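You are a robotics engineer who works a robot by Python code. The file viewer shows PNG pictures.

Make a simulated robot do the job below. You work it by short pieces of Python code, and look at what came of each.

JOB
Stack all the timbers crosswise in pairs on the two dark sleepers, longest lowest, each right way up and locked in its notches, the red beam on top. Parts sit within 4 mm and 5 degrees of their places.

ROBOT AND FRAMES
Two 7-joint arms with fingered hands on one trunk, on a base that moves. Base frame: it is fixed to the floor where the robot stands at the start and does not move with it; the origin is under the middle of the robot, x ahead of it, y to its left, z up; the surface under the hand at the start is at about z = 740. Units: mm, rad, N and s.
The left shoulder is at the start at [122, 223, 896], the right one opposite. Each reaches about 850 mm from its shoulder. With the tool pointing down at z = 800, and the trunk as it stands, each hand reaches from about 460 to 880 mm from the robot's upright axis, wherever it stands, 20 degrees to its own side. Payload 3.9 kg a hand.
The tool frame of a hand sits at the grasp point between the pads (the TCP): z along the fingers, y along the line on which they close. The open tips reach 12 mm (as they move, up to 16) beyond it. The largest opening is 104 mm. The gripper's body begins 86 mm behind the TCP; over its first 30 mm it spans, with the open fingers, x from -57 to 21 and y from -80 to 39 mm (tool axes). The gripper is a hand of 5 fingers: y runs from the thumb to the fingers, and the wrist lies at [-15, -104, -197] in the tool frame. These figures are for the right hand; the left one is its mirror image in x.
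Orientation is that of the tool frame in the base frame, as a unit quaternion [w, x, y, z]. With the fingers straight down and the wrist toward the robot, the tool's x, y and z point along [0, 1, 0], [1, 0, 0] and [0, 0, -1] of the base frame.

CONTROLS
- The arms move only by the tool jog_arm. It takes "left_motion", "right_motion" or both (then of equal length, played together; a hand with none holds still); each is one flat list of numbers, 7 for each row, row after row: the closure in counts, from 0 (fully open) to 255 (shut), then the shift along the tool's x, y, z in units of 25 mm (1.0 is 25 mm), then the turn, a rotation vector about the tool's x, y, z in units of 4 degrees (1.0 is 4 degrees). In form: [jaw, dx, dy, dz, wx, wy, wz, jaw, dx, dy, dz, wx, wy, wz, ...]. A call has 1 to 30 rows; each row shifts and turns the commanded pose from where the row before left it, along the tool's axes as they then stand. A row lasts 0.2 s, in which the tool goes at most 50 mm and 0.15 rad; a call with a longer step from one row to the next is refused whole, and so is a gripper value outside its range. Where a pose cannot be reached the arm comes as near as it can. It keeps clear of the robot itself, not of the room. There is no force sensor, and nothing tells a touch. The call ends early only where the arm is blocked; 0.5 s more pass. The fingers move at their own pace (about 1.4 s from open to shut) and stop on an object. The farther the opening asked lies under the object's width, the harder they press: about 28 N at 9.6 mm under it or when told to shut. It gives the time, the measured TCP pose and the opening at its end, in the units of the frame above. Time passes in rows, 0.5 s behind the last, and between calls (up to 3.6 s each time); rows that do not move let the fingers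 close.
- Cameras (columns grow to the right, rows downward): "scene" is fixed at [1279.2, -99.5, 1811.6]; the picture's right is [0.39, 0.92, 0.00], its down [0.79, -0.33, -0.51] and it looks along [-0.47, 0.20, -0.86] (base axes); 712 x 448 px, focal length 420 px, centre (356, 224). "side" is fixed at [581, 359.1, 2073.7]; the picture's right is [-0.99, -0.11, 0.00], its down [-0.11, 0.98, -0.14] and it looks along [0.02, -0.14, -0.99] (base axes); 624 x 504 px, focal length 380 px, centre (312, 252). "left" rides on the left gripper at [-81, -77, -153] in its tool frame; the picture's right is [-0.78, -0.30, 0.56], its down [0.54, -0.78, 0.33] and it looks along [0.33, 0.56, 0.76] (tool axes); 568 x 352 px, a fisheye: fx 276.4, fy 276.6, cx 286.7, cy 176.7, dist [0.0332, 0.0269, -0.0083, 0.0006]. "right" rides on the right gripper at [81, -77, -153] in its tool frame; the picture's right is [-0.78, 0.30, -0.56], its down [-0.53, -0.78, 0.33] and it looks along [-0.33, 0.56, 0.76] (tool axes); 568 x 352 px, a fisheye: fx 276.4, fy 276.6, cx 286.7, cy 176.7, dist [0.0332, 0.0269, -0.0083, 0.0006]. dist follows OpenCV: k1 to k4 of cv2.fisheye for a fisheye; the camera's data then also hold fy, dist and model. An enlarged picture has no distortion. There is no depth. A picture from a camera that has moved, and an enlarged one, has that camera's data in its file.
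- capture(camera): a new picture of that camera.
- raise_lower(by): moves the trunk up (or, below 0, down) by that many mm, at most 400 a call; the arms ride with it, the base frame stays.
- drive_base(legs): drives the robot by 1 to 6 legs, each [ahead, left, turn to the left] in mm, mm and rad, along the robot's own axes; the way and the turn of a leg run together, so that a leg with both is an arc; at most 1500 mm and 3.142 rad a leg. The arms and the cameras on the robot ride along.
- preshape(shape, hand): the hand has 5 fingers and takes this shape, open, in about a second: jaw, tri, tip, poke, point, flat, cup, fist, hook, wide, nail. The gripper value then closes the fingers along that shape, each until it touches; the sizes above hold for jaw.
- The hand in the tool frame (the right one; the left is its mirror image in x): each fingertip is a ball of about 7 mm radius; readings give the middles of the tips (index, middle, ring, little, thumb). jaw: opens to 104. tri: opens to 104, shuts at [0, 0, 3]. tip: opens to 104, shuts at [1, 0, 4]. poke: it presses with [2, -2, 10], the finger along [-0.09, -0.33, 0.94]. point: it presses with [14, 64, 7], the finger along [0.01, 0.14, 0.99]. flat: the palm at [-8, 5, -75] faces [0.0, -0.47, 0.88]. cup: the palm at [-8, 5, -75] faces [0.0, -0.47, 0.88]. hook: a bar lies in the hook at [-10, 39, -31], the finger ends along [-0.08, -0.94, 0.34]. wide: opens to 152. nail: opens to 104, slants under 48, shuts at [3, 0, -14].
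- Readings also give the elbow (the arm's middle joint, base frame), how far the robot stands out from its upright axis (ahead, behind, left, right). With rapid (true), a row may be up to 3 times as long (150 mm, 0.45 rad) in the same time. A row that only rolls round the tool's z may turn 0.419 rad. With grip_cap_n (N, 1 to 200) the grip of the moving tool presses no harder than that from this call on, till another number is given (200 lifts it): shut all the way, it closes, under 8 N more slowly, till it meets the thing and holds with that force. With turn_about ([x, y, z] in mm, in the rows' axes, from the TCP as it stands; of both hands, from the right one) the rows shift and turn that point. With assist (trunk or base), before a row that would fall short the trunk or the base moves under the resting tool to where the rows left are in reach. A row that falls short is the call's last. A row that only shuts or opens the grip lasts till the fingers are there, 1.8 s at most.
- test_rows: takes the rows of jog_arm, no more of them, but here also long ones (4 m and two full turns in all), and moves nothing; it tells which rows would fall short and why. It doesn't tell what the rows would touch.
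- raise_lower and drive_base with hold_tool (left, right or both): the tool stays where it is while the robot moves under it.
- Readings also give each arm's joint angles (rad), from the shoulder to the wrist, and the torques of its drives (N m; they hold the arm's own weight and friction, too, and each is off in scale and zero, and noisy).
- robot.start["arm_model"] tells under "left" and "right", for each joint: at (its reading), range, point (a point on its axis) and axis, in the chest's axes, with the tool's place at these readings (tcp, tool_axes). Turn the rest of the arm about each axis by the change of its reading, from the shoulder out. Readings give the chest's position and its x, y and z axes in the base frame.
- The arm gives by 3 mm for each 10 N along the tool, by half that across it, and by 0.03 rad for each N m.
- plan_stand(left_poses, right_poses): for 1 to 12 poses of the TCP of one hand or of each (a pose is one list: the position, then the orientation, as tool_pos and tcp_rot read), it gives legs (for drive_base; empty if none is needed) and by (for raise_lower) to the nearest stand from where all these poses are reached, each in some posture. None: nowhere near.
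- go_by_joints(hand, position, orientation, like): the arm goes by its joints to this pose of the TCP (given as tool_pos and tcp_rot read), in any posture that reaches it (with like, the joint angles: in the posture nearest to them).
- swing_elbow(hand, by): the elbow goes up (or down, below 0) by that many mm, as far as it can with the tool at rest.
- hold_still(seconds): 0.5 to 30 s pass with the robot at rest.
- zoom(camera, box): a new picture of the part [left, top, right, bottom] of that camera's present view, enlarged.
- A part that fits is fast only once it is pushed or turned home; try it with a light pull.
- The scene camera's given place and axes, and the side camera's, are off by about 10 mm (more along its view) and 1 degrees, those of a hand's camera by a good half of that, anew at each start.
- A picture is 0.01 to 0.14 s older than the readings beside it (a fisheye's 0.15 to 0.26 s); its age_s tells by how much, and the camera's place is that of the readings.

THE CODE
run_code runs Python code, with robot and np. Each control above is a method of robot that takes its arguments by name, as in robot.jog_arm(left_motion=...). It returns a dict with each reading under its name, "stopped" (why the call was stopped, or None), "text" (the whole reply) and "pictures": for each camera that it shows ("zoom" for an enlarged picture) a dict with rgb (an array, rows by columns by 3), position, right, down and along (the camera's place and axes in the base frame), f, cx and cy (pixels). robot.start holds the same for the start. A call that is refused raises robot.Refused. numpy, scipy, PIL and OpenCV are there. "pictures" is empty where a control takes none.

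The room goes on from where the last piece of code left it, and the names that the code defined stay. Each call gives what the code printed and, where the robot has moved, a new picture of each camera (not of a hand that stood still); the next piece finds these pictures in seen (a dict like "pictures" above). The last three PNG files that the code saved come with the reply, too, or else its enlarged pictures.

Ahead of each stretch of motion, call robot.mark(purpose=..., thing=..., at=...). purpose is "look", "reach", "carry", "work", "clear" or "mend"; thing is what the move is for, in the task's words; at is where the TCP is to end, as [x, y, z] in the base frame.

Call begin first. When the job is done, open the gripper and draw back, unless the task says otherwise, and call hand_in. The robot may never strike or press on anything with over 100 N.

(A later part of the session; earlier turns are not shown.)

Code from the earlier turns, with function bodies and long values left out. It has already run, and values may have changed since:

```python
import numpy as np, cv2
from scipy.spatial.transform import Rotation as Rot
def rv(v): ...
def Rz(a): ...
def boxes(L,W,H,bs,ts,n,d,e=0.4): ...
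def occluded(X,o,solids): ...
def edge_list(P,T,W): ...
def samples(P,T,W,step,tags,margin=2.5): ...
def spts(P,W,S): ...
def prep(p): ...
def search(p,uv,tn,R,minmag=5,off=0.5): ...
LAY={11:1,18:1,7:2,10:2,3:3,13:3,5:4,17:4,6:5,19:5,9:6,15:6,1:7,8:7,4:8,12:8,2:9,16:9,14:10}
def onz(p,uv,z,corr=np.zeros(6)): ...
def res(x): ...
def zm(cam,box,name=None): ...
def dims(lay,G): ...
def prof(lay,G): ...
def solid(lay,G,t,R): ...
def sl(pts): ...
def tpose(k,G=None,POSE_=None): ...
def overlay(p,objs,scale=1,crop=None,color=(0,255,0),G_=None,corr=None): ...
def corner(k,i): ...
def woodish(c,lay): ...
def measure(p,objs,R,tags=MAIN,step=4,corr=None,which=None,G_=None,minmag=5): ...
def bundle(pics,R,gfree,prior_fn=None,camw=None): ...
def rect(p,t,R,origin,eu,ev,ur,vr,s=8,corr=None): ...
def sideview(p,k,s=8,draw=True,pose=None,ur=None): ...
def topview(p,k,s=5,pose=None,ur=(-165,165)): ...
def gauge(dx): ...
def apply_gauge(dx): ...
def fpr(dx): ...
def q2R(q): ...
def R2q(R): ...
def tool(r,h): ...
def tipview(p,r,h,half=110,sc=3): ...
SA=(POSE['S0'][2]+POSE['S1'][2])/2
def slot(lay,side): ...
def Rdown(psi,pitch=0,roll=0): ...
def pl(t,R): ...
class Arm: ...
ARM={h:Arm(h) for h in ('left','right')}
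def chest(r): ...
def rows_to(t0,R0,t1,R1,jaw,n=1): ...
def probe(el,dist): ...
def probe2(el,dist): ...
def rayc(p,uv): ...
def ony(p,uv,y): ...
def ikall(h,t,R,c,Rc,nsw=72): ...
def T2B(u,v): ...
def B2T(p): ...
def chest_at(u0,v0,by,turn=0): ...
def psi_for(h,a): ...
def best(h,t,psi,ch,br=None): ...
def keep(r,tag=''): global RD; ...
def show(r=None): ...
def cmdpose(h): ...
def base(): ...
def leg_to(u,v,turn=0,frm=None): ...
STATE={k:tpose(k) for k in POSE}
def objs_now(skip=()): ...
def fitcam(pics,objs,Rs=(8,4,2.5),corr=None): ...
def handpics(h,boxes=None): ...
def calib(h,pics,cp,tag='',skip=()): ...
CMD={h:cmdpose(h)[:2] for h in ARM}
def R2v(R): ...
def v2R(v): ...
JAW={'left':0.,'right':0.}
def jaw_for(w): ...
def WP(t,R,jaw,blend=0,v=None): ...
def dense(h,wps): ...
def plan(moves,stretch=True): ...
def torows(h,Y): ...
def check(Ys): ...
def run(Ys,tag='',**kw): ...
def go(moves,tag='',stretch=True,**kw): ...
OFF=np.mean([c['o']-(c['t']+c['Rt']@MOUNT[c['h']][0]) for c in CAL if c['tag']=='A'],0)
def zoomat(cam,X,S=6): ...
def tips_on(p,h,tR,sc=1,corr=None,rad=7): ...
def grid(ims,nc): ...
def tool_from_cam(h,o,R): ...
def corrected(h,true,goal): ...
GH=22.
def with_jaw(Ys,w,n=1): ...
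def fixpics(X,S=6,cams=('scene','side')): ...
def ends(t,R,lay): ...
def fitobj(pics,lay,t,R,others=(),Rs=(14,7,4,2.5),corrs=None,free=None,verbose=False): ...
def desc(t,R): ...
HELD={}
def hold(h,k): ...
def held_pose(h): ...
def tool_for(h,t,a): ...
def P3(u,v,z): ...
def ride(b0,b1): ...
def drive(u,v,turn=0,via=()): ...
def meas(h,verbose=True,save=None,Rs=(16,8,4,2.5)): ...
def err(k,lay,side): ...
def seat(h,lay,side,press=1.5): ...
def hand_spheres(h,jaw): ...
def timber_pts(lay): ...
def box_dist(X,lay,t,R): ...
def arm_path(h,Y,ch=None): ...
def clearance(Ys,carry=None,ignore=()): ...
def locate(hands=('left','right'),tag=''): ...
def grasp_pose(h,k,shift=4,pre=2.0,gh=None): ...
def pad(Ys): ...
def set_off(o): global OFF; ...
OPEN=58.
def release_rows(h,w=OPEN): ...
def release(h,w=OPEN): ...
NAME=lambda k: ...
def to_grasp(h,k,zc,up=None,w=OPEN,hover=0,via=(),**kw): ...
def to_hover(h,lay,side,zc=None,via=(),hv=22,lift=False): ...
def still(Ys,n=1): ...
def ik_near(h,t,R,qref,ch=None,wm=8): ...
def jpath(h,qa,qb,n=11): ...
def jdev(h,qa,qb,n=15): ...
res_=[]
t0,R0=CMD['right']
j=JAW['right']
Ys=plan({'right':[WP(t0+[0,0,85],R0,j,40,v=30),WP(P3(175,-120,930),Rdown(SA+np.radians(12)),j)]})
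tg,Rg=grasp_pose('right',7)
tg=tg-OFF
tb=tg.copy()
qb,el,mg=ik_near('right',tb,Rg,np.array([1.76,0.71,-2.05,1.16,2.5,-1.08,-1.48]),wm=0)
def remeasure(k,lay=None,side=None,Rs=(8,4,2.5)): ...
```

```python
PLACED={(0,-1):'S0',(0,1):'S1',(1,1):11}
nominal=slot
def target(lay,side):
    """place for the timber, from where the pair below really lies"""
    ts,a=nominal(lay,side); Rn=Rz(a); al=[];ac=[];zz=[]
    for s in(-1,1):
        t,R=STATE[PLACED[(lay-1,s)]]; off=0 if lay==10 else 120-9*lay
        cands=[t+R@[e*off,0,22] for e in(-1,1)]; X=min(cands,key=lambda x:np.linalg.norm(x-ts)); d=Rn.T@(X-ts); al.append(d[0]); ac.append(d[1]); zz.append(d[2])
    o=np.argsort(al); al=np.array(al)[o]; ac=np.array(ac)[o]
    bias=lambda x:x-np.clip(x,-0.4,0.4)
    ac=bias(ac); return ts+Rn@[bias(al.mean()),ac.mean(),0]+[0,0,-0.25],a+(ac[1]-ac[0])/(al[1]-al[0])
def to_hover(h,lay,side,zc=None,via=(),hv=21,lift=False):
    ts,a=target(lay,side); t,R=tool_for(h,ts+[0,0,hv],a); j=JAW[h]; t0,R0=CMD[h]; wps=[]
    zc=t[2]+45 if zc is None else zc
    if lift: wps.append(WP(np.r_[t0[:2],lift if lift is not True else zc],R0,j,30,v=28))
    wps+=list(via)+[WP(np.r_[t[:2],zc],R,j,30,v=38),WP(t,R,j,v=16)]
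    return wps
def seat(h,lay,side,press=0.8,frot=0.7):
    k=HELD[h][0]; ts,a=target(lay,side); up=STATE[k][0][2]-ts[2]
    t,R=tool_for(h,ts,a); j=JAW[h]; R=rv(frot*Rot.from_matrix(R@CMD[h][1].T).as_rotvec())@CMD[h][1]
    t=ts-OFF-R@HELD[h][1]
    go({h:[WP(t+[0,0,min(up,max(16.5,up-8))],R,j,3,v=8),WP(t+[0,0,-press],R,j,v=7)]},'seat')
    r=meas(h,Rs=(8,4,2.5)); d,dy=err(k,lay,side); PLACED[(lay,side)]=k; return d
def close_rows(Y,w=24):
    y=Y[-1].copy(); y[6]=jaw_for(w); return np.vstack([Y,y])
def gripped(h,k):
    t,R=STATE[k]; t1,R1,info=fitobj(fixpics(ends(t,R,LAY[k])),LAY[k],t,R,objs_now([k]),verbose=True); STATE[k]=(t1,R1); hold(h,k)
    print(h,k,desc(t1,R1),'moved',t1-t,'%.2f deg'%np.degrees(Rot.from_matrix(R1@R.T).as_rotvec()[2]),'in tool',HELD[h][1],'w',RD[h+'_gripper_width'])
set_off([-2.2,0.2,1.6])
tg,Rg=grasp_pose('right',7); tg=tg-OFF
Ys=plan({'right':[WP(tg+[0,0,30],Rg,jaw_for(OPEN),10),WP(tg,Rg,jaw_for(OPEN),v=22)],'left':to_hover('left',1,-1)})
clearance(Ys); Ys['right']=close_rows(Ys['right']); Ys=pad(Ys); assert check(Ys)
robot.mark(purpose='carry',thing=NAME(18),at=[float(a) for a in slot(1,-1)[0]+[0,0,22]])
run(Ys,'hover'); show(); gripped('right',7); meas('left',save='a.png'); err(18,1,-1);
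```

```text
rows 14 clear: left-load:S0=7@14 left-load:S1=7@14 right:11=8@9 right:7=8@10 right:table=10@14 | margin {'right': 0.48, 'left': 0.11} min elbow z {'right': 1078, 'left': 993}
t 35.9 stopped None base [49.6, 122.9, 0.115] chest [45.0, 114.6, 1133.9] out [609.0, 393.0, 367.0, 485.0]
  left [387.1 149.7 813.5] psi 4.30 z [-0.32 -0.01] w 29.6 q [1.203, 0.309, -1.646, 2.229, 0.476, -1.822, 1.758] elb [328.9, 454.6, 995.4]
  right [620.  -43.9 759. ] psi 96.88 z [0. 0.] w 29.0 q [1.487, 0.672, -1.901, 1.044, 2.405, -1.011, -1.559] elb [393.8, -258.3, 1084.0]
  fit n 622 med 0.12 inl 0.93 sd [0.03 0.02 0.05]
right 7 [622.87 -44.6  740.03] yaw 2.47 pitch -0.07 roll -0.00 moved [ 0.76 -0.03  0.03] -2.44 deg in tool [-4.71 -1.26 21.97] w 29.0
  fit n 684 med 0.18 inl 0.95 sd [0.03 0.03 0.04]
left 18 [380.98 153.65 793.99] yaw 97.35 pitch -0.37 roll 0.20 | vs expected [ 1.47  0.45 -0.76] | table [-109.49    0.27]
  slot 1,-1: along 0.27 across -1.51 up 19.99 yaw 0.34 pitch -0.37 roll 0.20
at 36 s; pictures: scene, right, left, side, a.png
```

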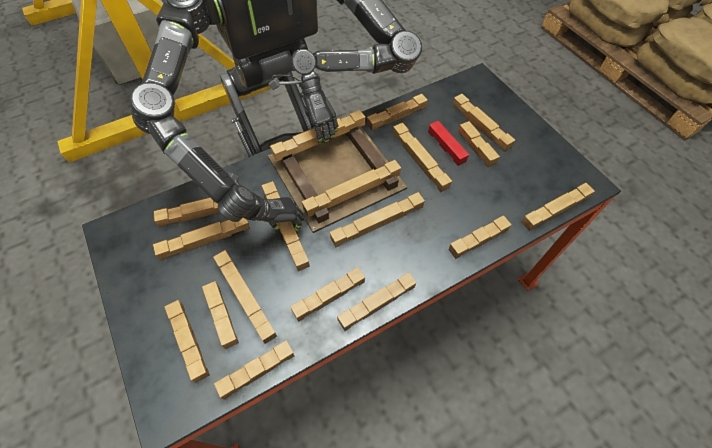

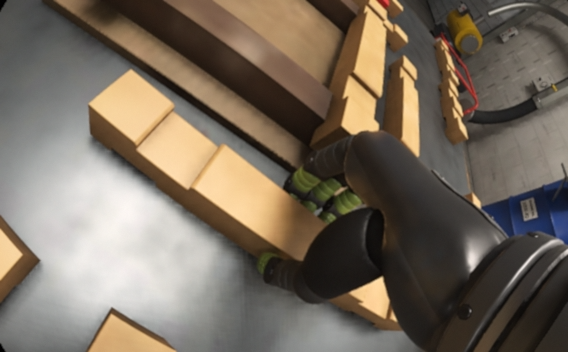

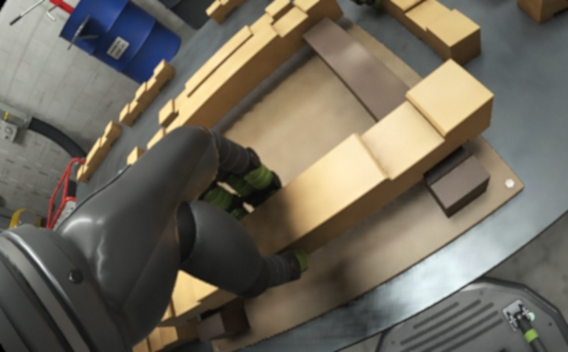

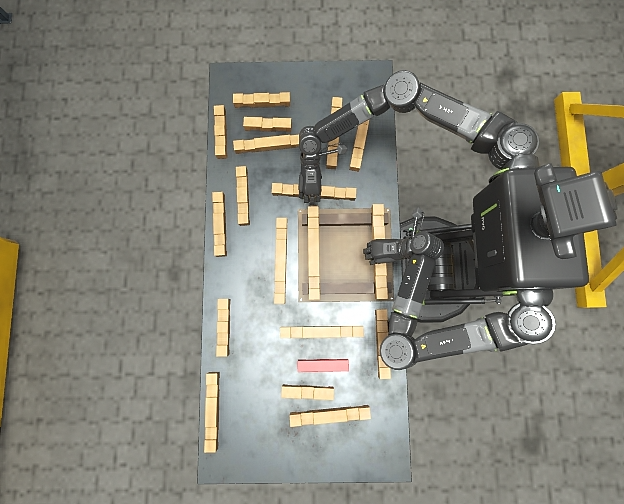

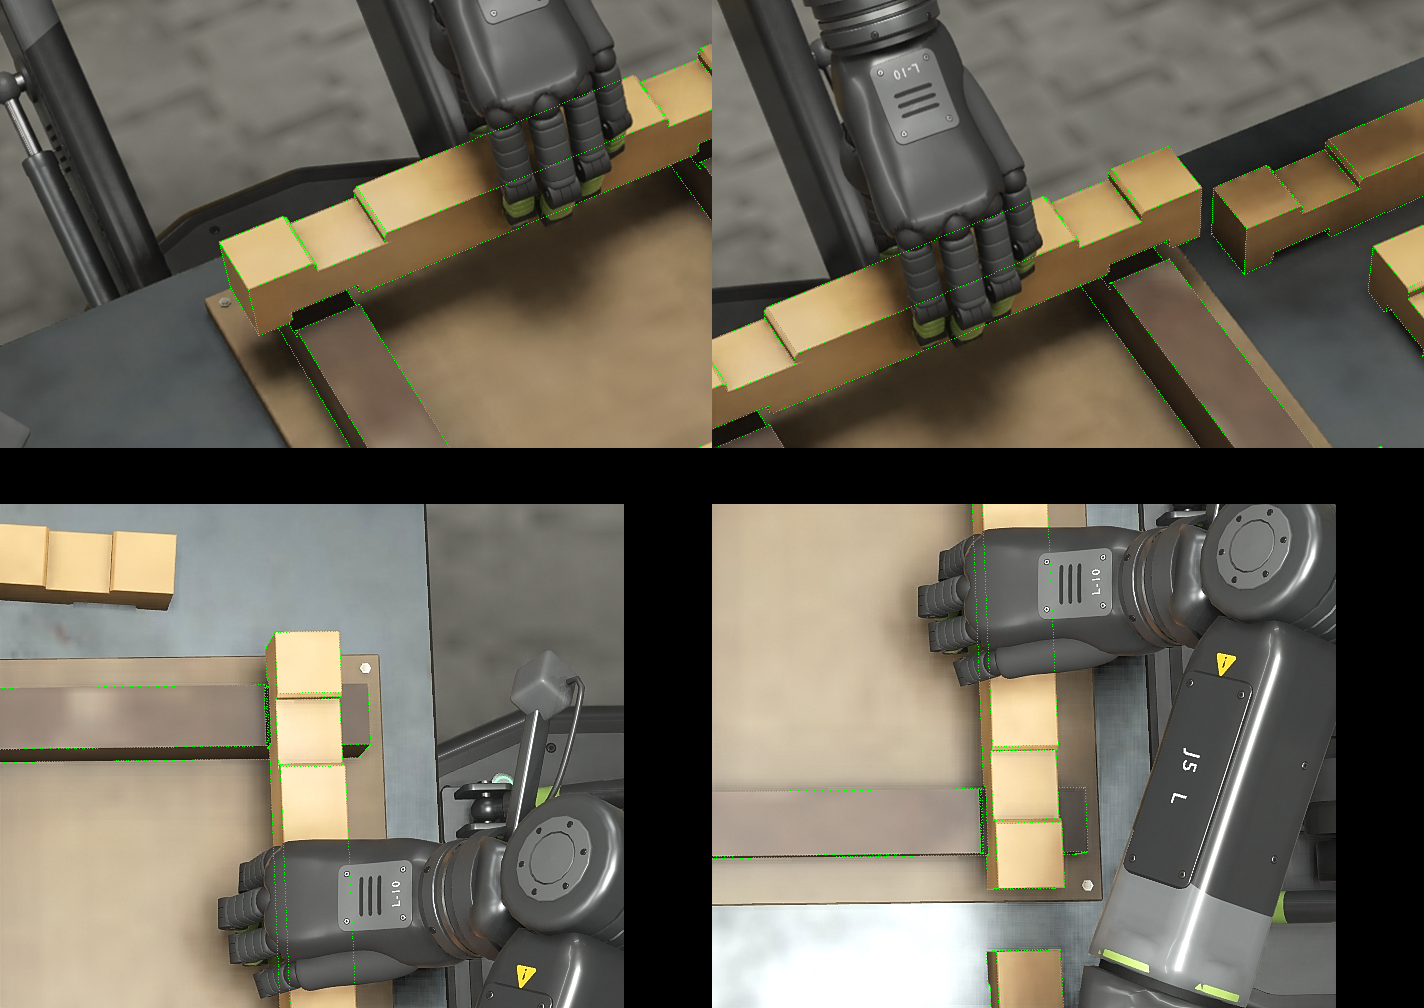

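```python
d=seat('left',1,-1); show()
```

```text
rows 4
  fit n 680 med 0.15 inl 0.94 sd [0.03 0.04 0.04]
left 18 [379.55 152.55 774.14] yaw 97.30 pitch 0.03 roll 0.08 | vs expected [ 0.04 -0.65  1.19] | table [-111.04   -0.65]
  slot 1,-1: along -0.65 across 0.04 up 0.14 yaw 0.28 pitch 0.03 roll 0.08
t 37.3 stopped None base [49.6, 122.9, 0.115] chest [44.9, 114.6, 1133.9] out [608.0, 393.0, 366.0, 485.0]
  left [385.2 147.8 796.6] psi 4.21 z [-0.09  0.24] w 28.7 q [1.171, 0.304, -1.686, 2.197, 0.424, -1.798, 1.761] elb [325.4, 454.9, 986.6]
  right [618.9 -42.8 760. ] psi 96.88 z [0. 0.] w 29.0 q [1.487, 0.674, -1.901, 1.047, 2.405, -1.009, -1.559] elb [395.3, -260.7, 1081.8]
at 37 s; pictures: scene, left, side, 490_zoom.png, 491_zoom.png, 492_zoom.png
```

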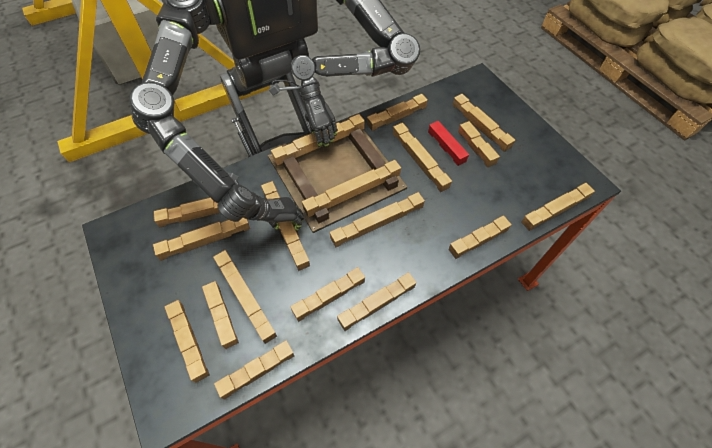

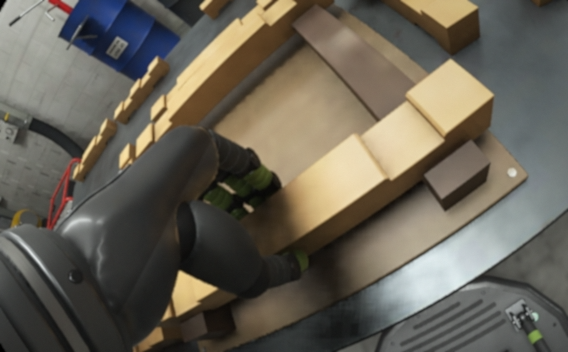

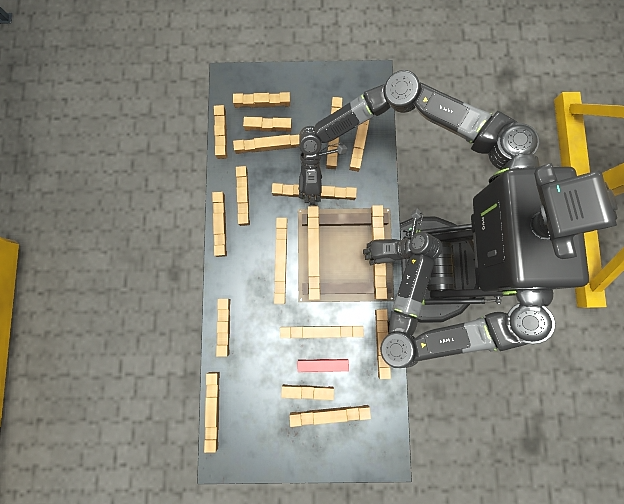

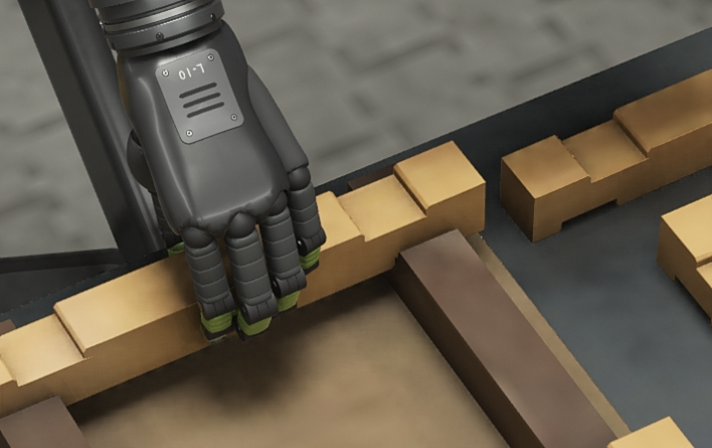

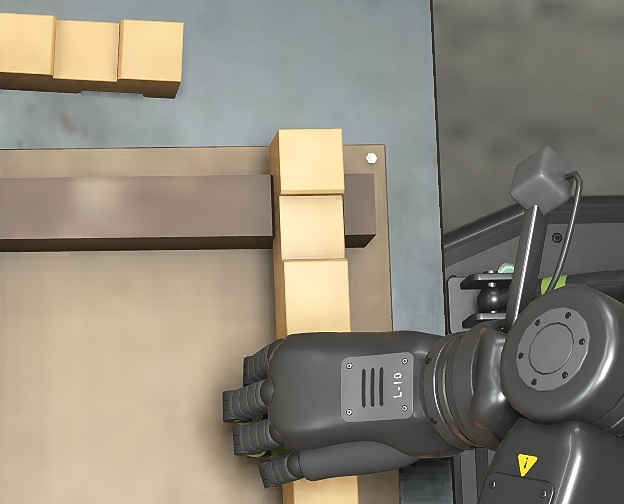

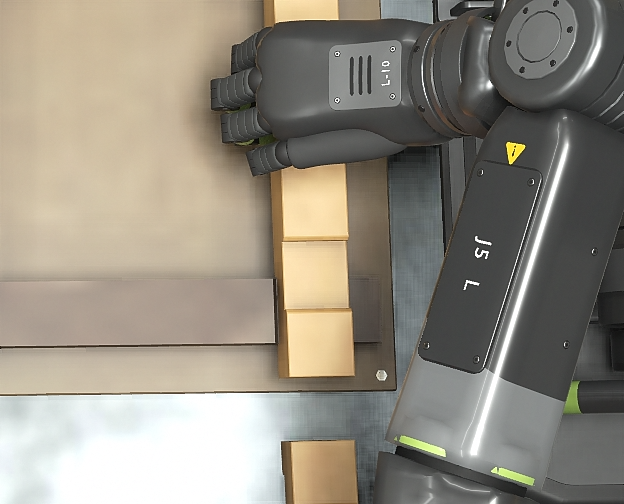

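```python
def grasp_pose(h,k,shift=4,pre=0.0,gh=None):
    t,R=STATE[k]; sg=1 if h=='right' else -1; Rt=Rdown(psi_for(h,np.arctan2(R[1,0],R[0,0])))
    return t+[0,0,gh or GH]+Rt[:,0]*shift*sg+Rt[:,1]*1.0,Rz(np.radians(pre*sg))@Rt
def delay(h,Y,n):
    y0=np.r_[CMD[h][0],R2v(CMD[h][1]),JAW[h]]; return np.vstack([np.tile(y0,(n,1)),Y]) if n else Y
def one(h,wps): return plan({h:wps})[h]
class released:
    """plan as if hand h had already let go"""
    def __init__(s,h,w=None): s.h=h; s.w=w or OPEN
    def __enter__(s): s.a=HELD.pop(s.h); s.j=JAW[s.h]; JAW[s.h]=jaw_for(s.w)
    def __exit__(s,*a): HELD[s.h]=s.a; JAW[s.h]=s.j
with released('left'):
    YL=one('left',to_grasp('left',10,880)); YR=one('right',to_hover('right',2,-1,lift=872,zc=872))
    print(len(YL),len(YR)); Ys=pad({'left':YL,'right':delay('right',YR,max(0,len(YL)-len(YR)))}); clearance(Ys); print(check(Ys))
```

```text
16 11
rows 16 clear: left:18=6@0 right-load:18=7@16 right-load:11=7@16 left:10=8@15 left:table=10@16 right:table=10@0 right:11=22@6 arms:=48@15 | margin {'left': 0.23, 'right': 0.46} min elbow z {'left': 991, 'right': 1081}
True
at 37 s; pictures: scene, side
```

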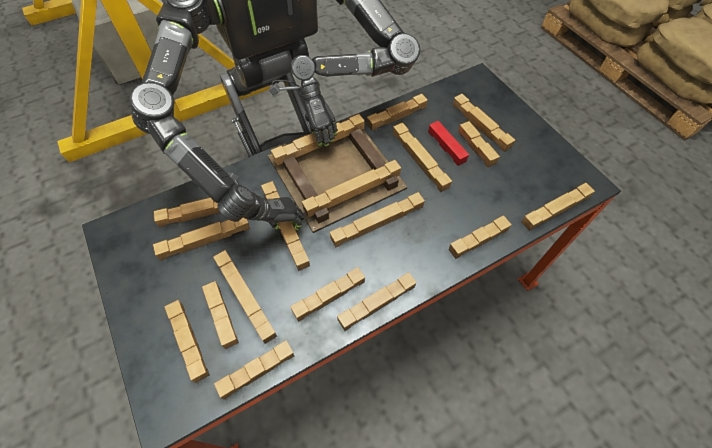

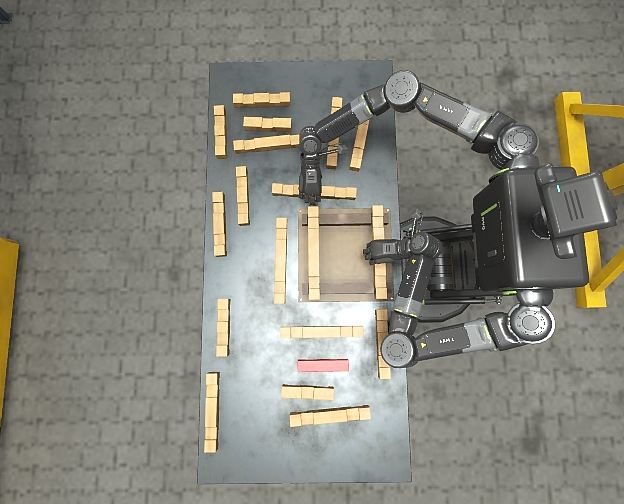

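```python
def fmt(a): return [float(x) for x in a]
release('left')
YL=one('left',to_grasp('left',10,880)); YR=one('right',to_hover('right',2,-1,lift=872,zc=872,hv=24))
Ys=pad({'left':close_rows(YL),'right':delay('right',YR,max(0,len(YL)-len(YR)))}); assert check(Ys)
robot.mark(purpose='carry',thing=NAME(7),at=fmt(slot(2,-1)[0]+[0,0,22]))
run(Ys,'hover'); show(); gripped('left',10); remeasure(18,side=-1); meas('right',save='a.png'); err(7,2,-1); print(target(2,-1)[0]-slot(2,-1)[0],np.degrees(target(2,-1)[1]-SA))
```

```text
t 44.5 stopped None base [49.6, 122.9, 0.115] chest [44.1, 115.2, 1135.9] out [730.0, 392.0, 297.0, 505.0]
  left [714.6 210.8 760.4] psi 5.43 z [ 0.08 -0.08] w 29.3 q [1.285, 0.07, -1.468, 0.836, 0.723, -0.949, 0.965] elb [359.4, 381.8, 1017.9]
  right [499.1  65.  841.1] psi 101.48 z [ 0.02 -0.23] w 27.4 q [1.77, 0.723, -2.049, 1.73, 2.199, -0.728, -1.035] elb [387.3, -271.7, 1155.6]
  fit n 593 med 0.12 inl 0.95 sd [0.02 0.03 0.05]
left 10 [709.78 213.69 739.93] yaw 98.65 pitch 0.06 roll 0.15 moved [-0.68 -0.72 -0.07] 3.19 deg in tool [ 3.35 -1.75 22.07] w 29.3
18 moved [ 0.03 -0.02 -0.16] 0.28 deg n 713 inl 0.98
  slot 1,-1: along -0.67 across 0.01 up -0.02 yaw 0.28 pitch 0.01 roll 0.36
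  fit n 595 med 0.14 inl 0.91 sd [0.05 0.01 0.05]
right 7 [501.45  64.83 818.8 ] yaw 7.26 pitch 0.29 roll -0.34 | vs expected [-0.7  -0.56 -0.95] | table [  -0.77 -102.6 ]
  slot 2,-1: along -0.77 across -0.60 up 22.80 yaw 0.24 pitch 0.29 roll -0.34
[ 0.02 -0.14 -0.25] 0.07074069528935235
at 45 s; pictures: scene, right, left, side, a.png
```

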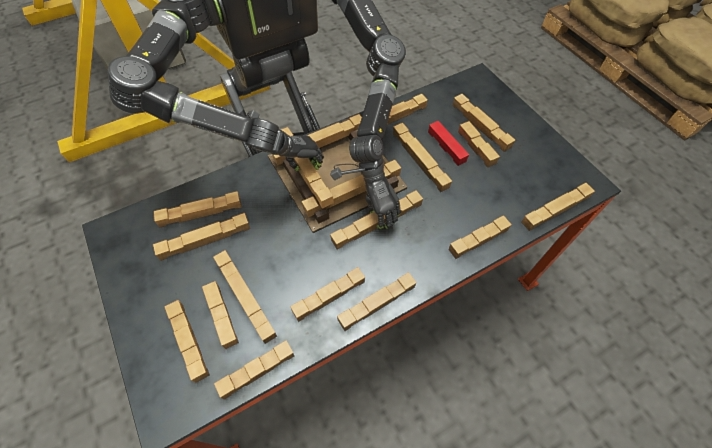

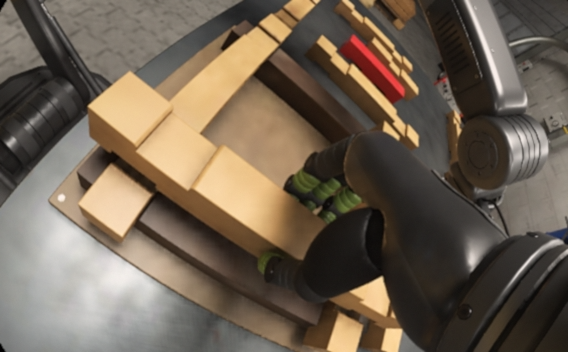

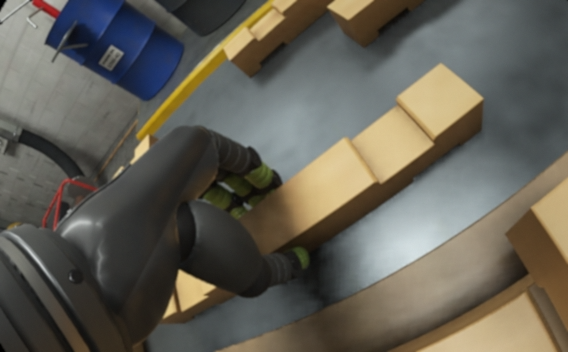

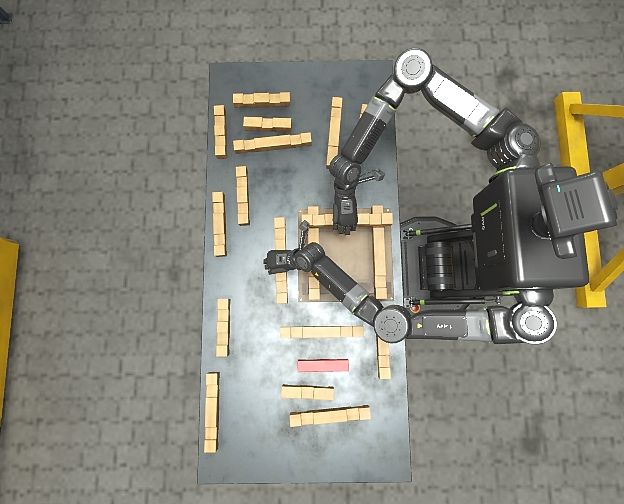

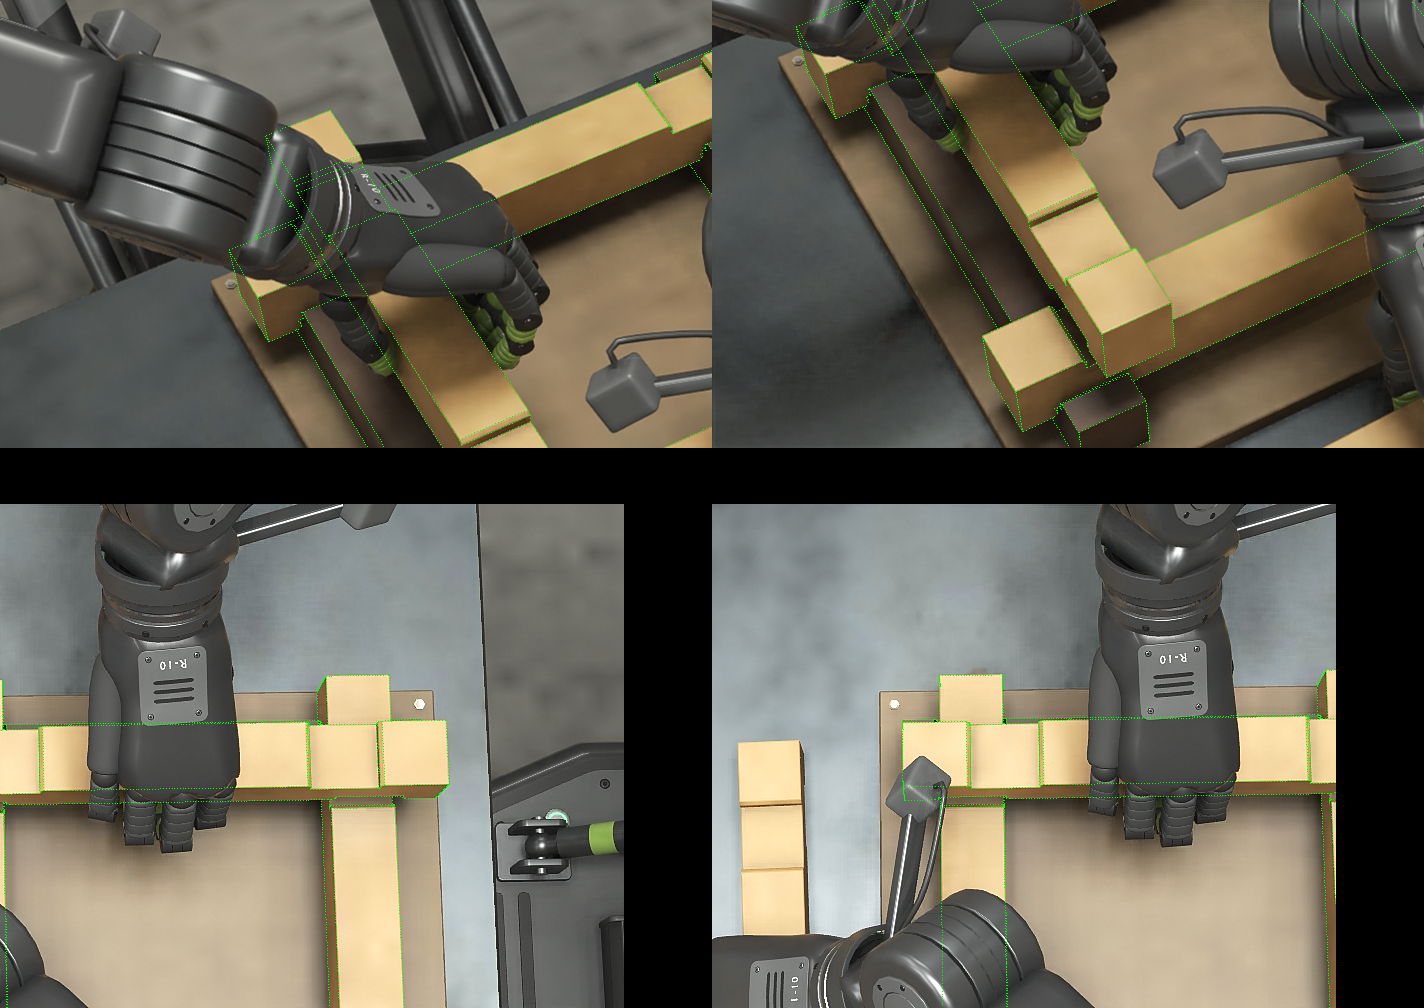

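```python
d=seat('right',2,-1); show()
```

```text
rows 4
  fit n 605 med 0.14 inl 0.92 sd [0.04 0.01 0.05]
right 7 [502.32  65.56 796.15] yaw 7.17 pitch -0.06 roll -0.23 | vs expected [0.17 0.18 1.2 ] | table [   0.19 -101.98]
  slot 2,-1: along 0.19 across 0.02 up 0.15 yaw 0.15 pitch -0.06 roll -0.23
t 45.7 stopped None base [49.6, 122.9, 0.115] chest [44.1, 115.1, 1135.9] out [730.0, 392.0, 297.0, 502.0]
  left [714.5 210.6 760.4] psi 5.27 z [ 0.08 -0.08] w 29.5 q [1.285, 0.07, -1.468, 0.836, 0.724, -0.949, 0.963] elb [359.4, 381.8, 1017.9]
  right [500.  65. 817.] psi 101.48 z [-0.58  0.06] w 28.7 q [1.707, 0.71, -2.039, 1.693, 2.192, -0.712, -1.068] elb [389.8, -271.3, 1140.4]
at 46 s; pictures: scene, right, side, 517_zoom.png, 518_zoom.png, 519_zoom.png
```

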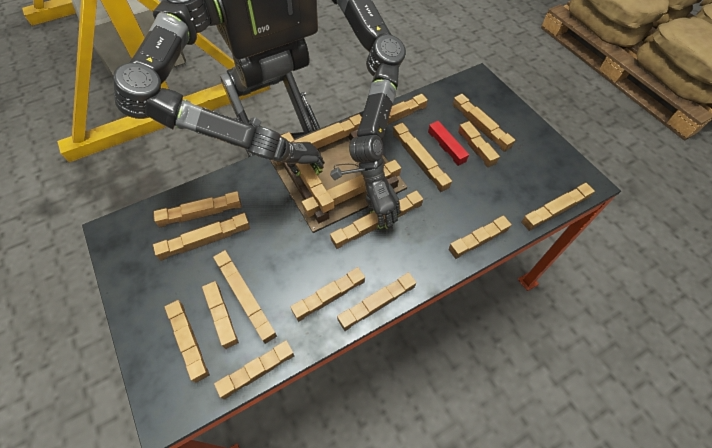

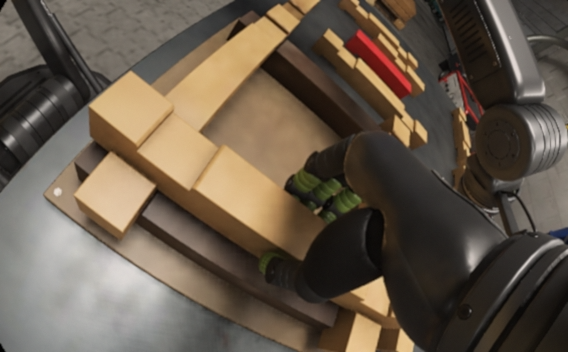

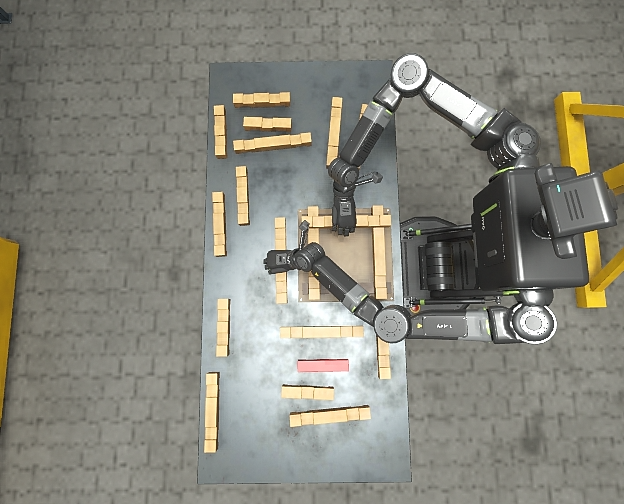

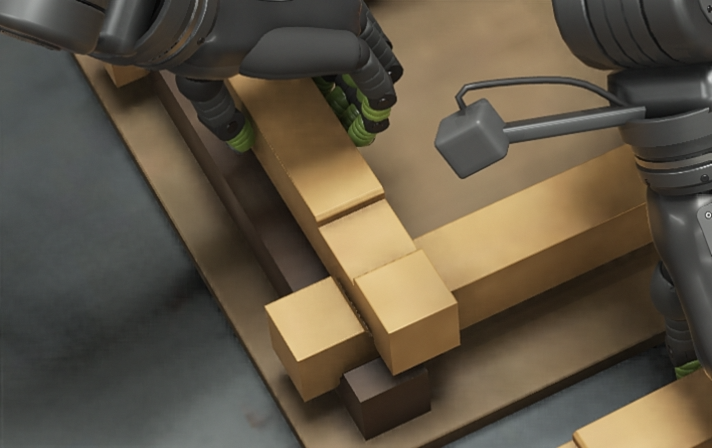

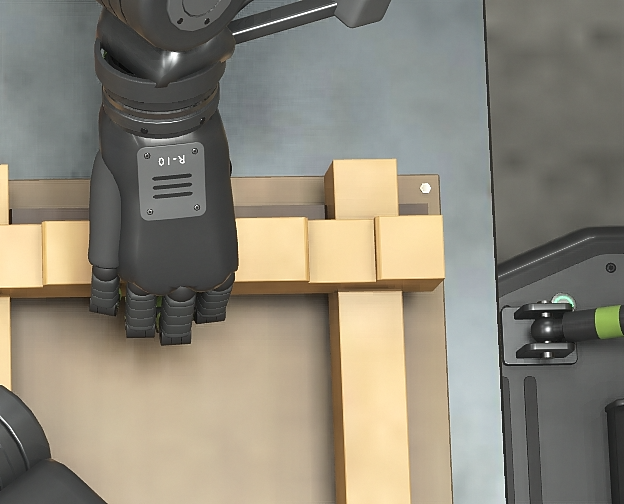

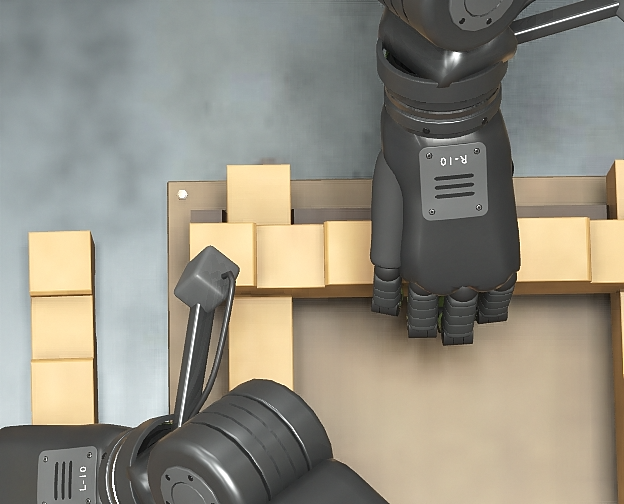

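```python
def away(h,t,R,zc,w=None):
    t0,R0=CMD[h]; j=jaw_for(w or OPEN)
    return [WP(np.r_[t0[:2],zc],R0,JAW[h],min(35,max(10,zc-t0[2]-35)),v=30),WP(t,R,j)]
def step_a():
    YR=one('right',away('right',P3(130,-290,890),grasp_pose('right',3)[1],890)); YL=one('left',to_hover('left',2,1,lift=882,zc=878,hv=24))
    return pad({'left':YL,'right':YR})
with released('right'):
    Ys=step_a(); w=clearance(Ys); ok=check(Ys); print(ok)
assert ok and min(v[0] for v in w.values())>4
release('right'); Ys=still(step_a())
robot.mark(purpose='carry',thing=NAME(10),at=fmt(slot(2,1)[0]+[0,0,22]))
run(Ys,'hover'); show(); remeasure(7,side=-1); meas('left',save='a.png'); err(10,2,1); print(target(2,1)[0]-slot(2,1)[0],np.degrees(target(2,1)[1]-SA))
```

```text
rows 21 clear: right:7=8@0 left-load:18=10@21 left-load:11=10@21 left:table=10@0 right:S0=18@0 | margin {'left': 0.46, 'right': 0.27} min elbow z {'left': 1021, 'right': 1137}
True
t 51.7 stopped None base [49.6, 122.9, 0.115] chest [42.4, 116.1, 1133.4] out [636.0, 393.0, 507.0, 487.0]
  left [477.2 267.9 839.5] psi -86.33 z [-0.11 -0.12] w 28.6 q [1.255, 0.759, -1.328, 1.731, 1.735, -1.098, -0.798] elb [260.9, 578.6, 1040.6]
  right [ 652.7 -105.1  891.6] psi 102.52 z [-0.35  0.08] w 58.6 q [1.698, 0.686, -1.881, 0.85, 2.443, -1.407, -1.646] elb [394.9, -260.3, 1140.1]
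7 moved [-0.02 -0.04 -0.08] 0.25 deg n 905 inl 0.99
  slot 2,-1: along 0.16 across -0.02 up 0.07 yaw 0.12 pitch -0.07 roll 0.01
  fit n 429 med 0.17 inl 0.98 sd [0.05 0.03 0.06]
left 10 [475.83 269.18 819.86] yaw 6.77 pitch 0.13 roll -0.02 | vs expected [-1.17  1.35  0.11] | table [ -1.23 103.35]
  slot 2,1: along -1.23 across 1.35 up 23.86 yaw -0.24 pitch 0.13 roll -0.02
[-0.22 -0.17 -0.25] 0.07104622514908207
at 52 s; pictures: scene, right, left, side, a.png
```

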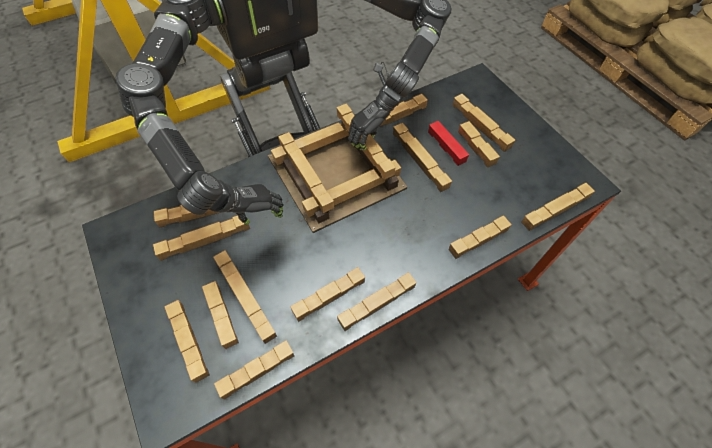

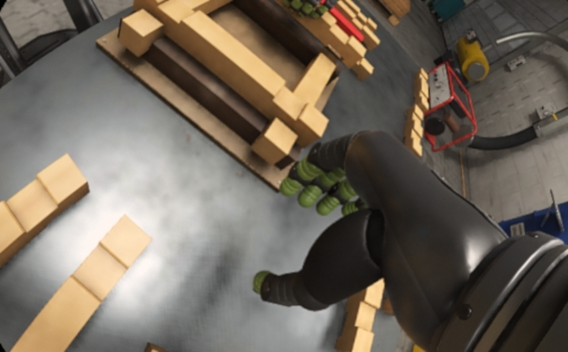

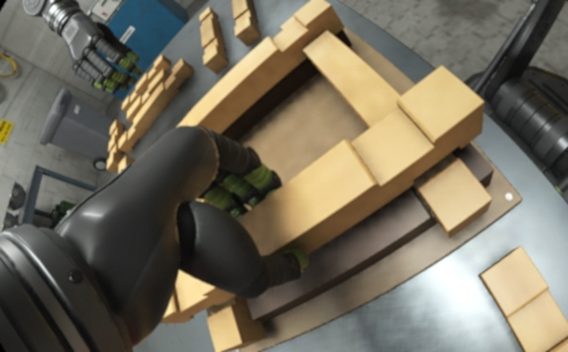

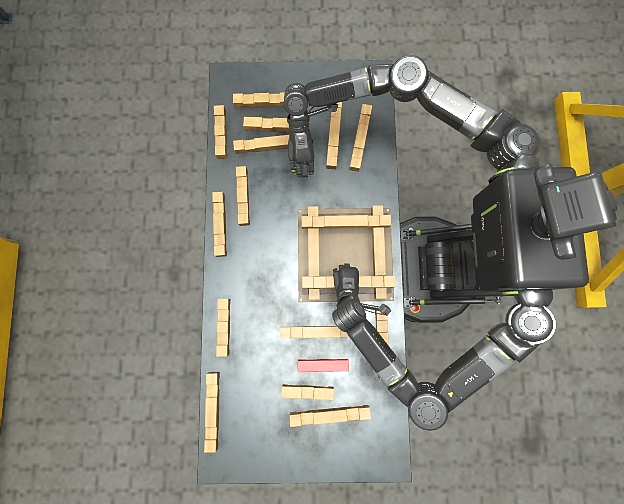

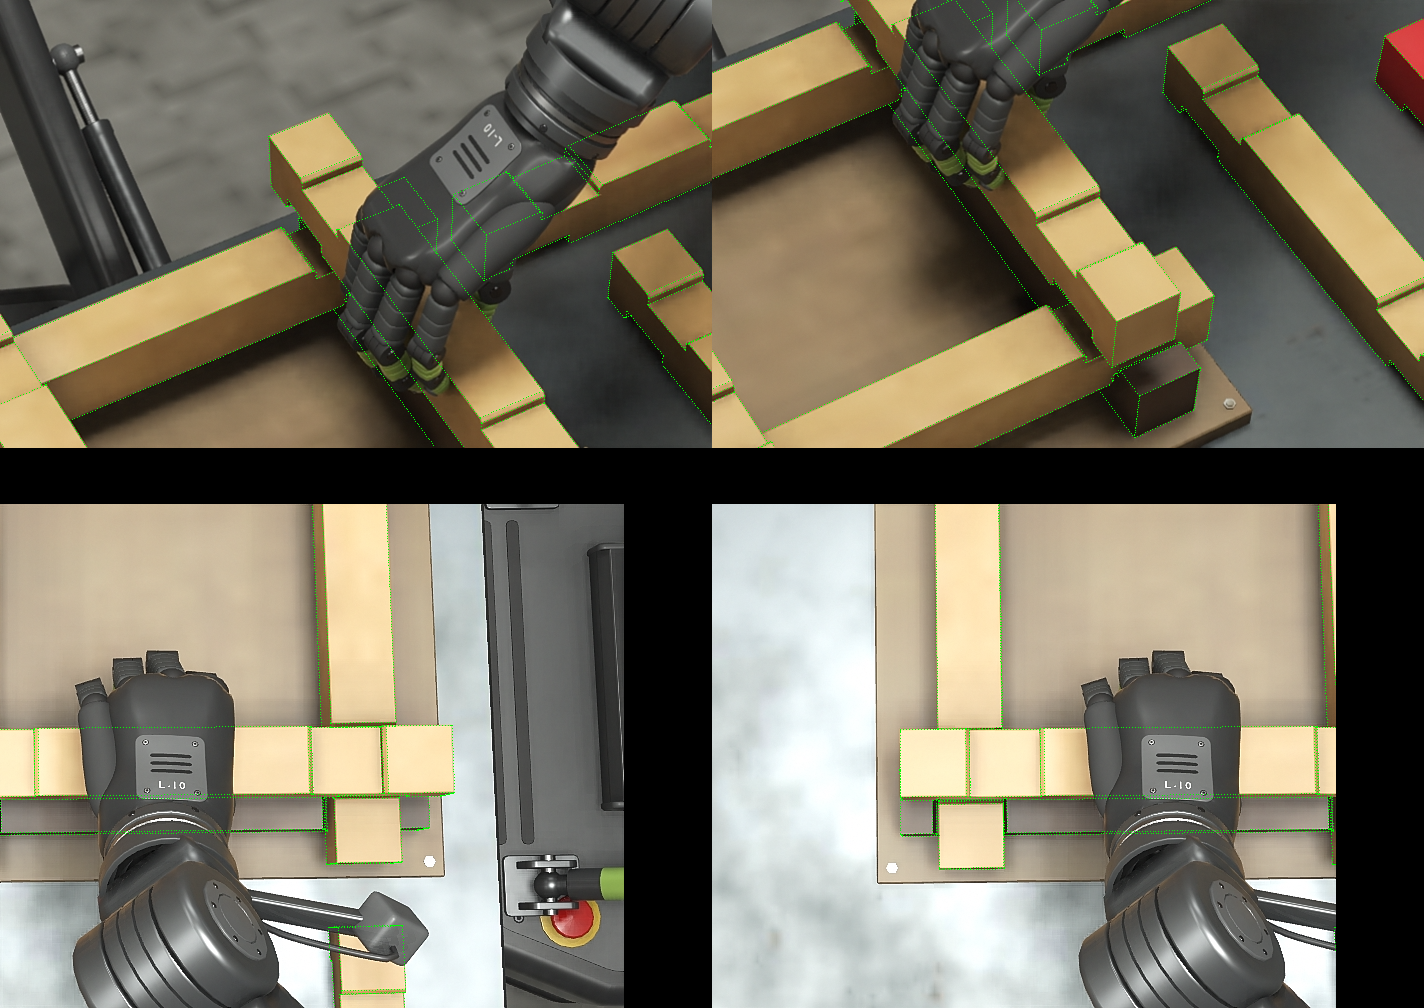

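```python
def seated(k,d):
    R=STATE[k][1]; return d[2]<1.3 and abs(np.degrees(R[2,0]))<0.6 and abs(d[0])<2.5 and abs(d[1])<2.5
def safe(Ys,lim=4,**kw):
    w=clearance(Ys,**kw); assert check(Ys),'reach'; assert min(v[0] for v in w.values())>lim,'clearance'
    assert all(v[0]>25 for k,v in w.items() if k[0]=='arms'),'arms'
d=seat('left',2,1); assert seated(10,d)
with released('left'): Ys={'left':one('left',to_grasp('left',13,890))}; safe(Ys)
release('left')
robot.mark(purpose='reach',thing=NAME(13),at=fmt(grasp_pose('left',13)[0]))
run({'left':close_rows(one('left',to_grasp('left',13,890)))},'grip'); show(); gripped('left',13); remeasure(10,side=1);
```

```text
rows 4
  fit n 442 med 0.18 inl 0.94 sd [0.05 0.03 0.06]
left 10 [476.11 267.18 795.69] yaw 6.90 pitch -0.05 roll 0.01 | vs expected [-0.89 -0.65  0.74] | table [ -1.2  101.33]
  slot 2,1: along -1.20 across -0.67 up -0.31 yaw -0.12 pitch -0.05 roll 0.01
rows 12 clear: left:10=7@0 left:13=8@11 left:table=10@12 left:S1=17@0 | margin {'left': 0.73} min elbow z {'left': 1031}
t 58.9 stopped None base [49.6, 122.9, 0.115] chest [45.4, 115.7, 1134.3] out [636.0, 393.0, 511.0, 487.0]
  left [540.9 438.8 759.7] psi -83.12 z [0. 0.] w 28.2 q [1.14, 0.777, -1.239, 1.124, 1.916, -1.236, -1.429] elb [245.5, 584.5, 1020.0]
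  right [ 652.6 -104.6  891.7] psi 102.52 z [-0.34 -0.04] w 58.6 q [1.695, 0.684, -1.881, 0.848, 2.443, -1.405, -1.646] elb [396.5, -258.8, 1140.4]
  fit n 471 med 0.20 inl 0.94 sd [0.06 0.05 0.09]
left 13 [542.79 441.1  740.41] yaw 10.58 pitch 0.05 roll 0.39 moved [-0.64  0.25  0.41] 3.48 deg in tool [ 3.39 -1.32 21.59] w 28.2
10 moved [-0.04  0.01 -0.06] 0.03 deg n 634 inl 0.99
  slot 2,1: along -1.24 across -0.66 up -0.36 yaw -0.11 pitch -0.07 roll -0.02
at 59 s; pictures: scene, left, side, 548_zoom.png, 549_zoom.png, 550_zoom.png
```

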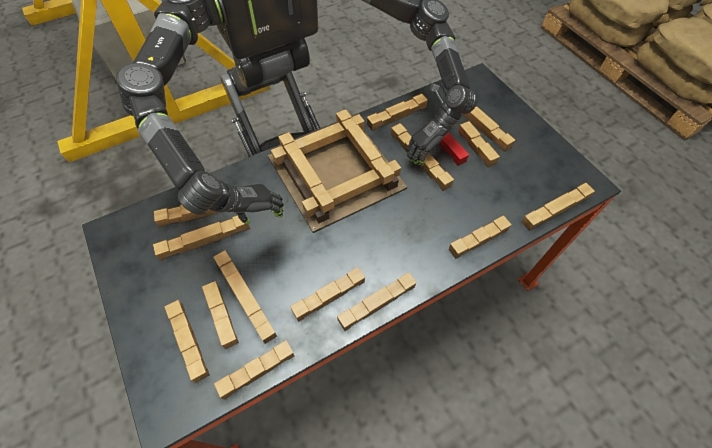

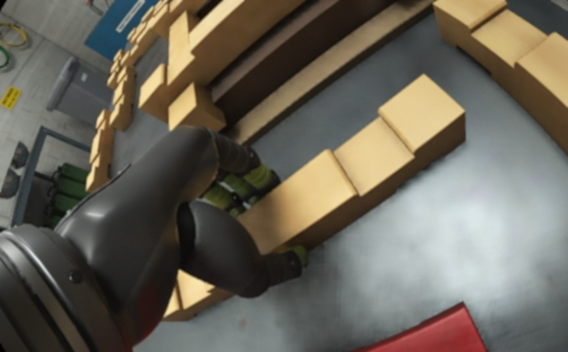

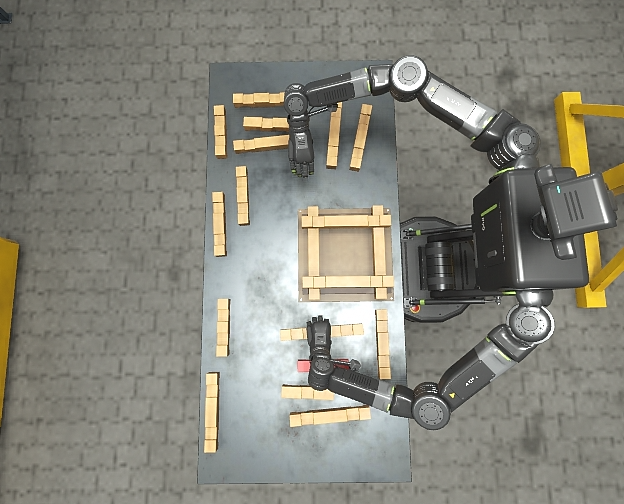

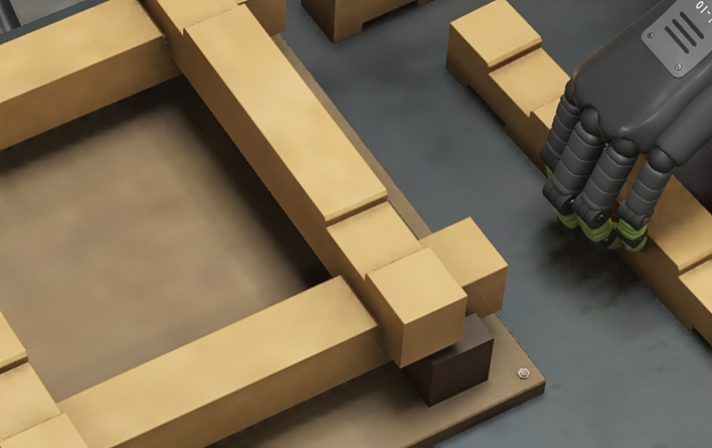

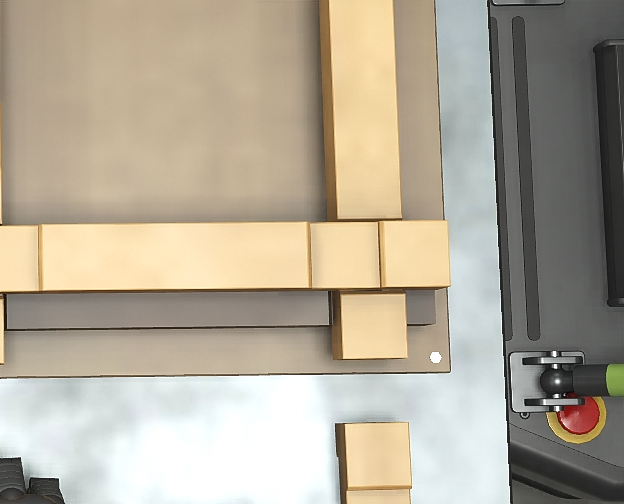

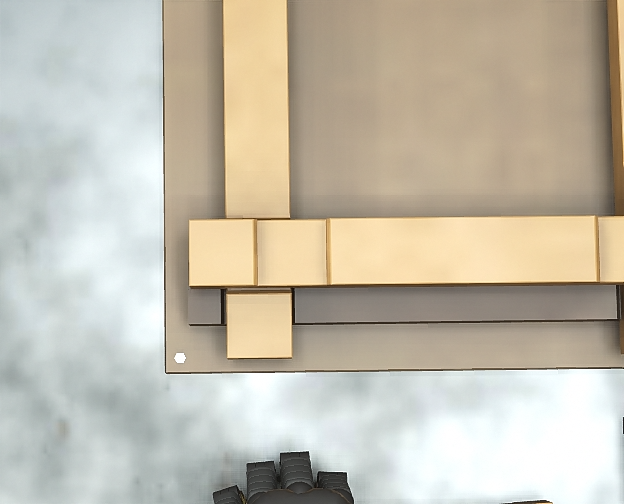

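```python
def aim(lay,side): print('  target off nominal',Rz(slot(lay,side)[1]).T@(target(lay,side)[0]-slot(lay,side)[0]),'%.2f'%np.degrees(target(lay,side)[1]-slot(lay,side)[1]))
Ys=still({'left':one('left',to_hover('left',3,-1,lift=895,zc=895,hv=24))}); safe(Ys)
robot.mark(purpose='carry',thing=NAME(13),at=fmt(slot(3,-1)[0]+[0,0,22]))
run(Ys,'hover'); show(); meas('left',save='a.png'); err(13,3,-1); aim(3,-1)
```

```text
rows 22 clear: left-load:7=10@21 left-load:10=10@21 left:table=10@0 | margin {'left': 0.19} min elbow z {'left': 968}
t 63.5 stopped None base [49.6, 122.9, 0.115] chest [43.9, 114.9, 1134.5] out [636.0, 393.0, 364.0, 488.0]
  left [400.  149.2 861.2] psi 3.57 z [ 0.57 -0.06] w 29.3 q [1.36, 0.302, -1.611, 2.255, 0.637, -1.82, 1.782] elb [348.5, 456.0, 1041.4]
  right [ 652.8 -105.4  891.7] psi 102.52 z [-0.35  0.08] w 58.6 q [1.696, 0.684, -1.881, 0.848, 2.443, -1.407, -1.646] elb [396.5, -258.8, 1140.4]
  fit n 650 med 0.23 inl 0.91 sd [0.03 0.03 0.04]
left 13 [395.3  156.5  841.72] yaw 95.58 pitch -0.44 roll -0.37 | vs expected [-1.67  1.15 -0.03] | table [-94.92   1.35]
  slot 3,-1: along 1.35 across 1.92 up 23.72 yaw -1.43 pitch -0.44 roll -0.37
  target off nominal [ 0.    0.41 -0.25] 0.23
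at 64 s; pictures: scene, left, side, a.png
```

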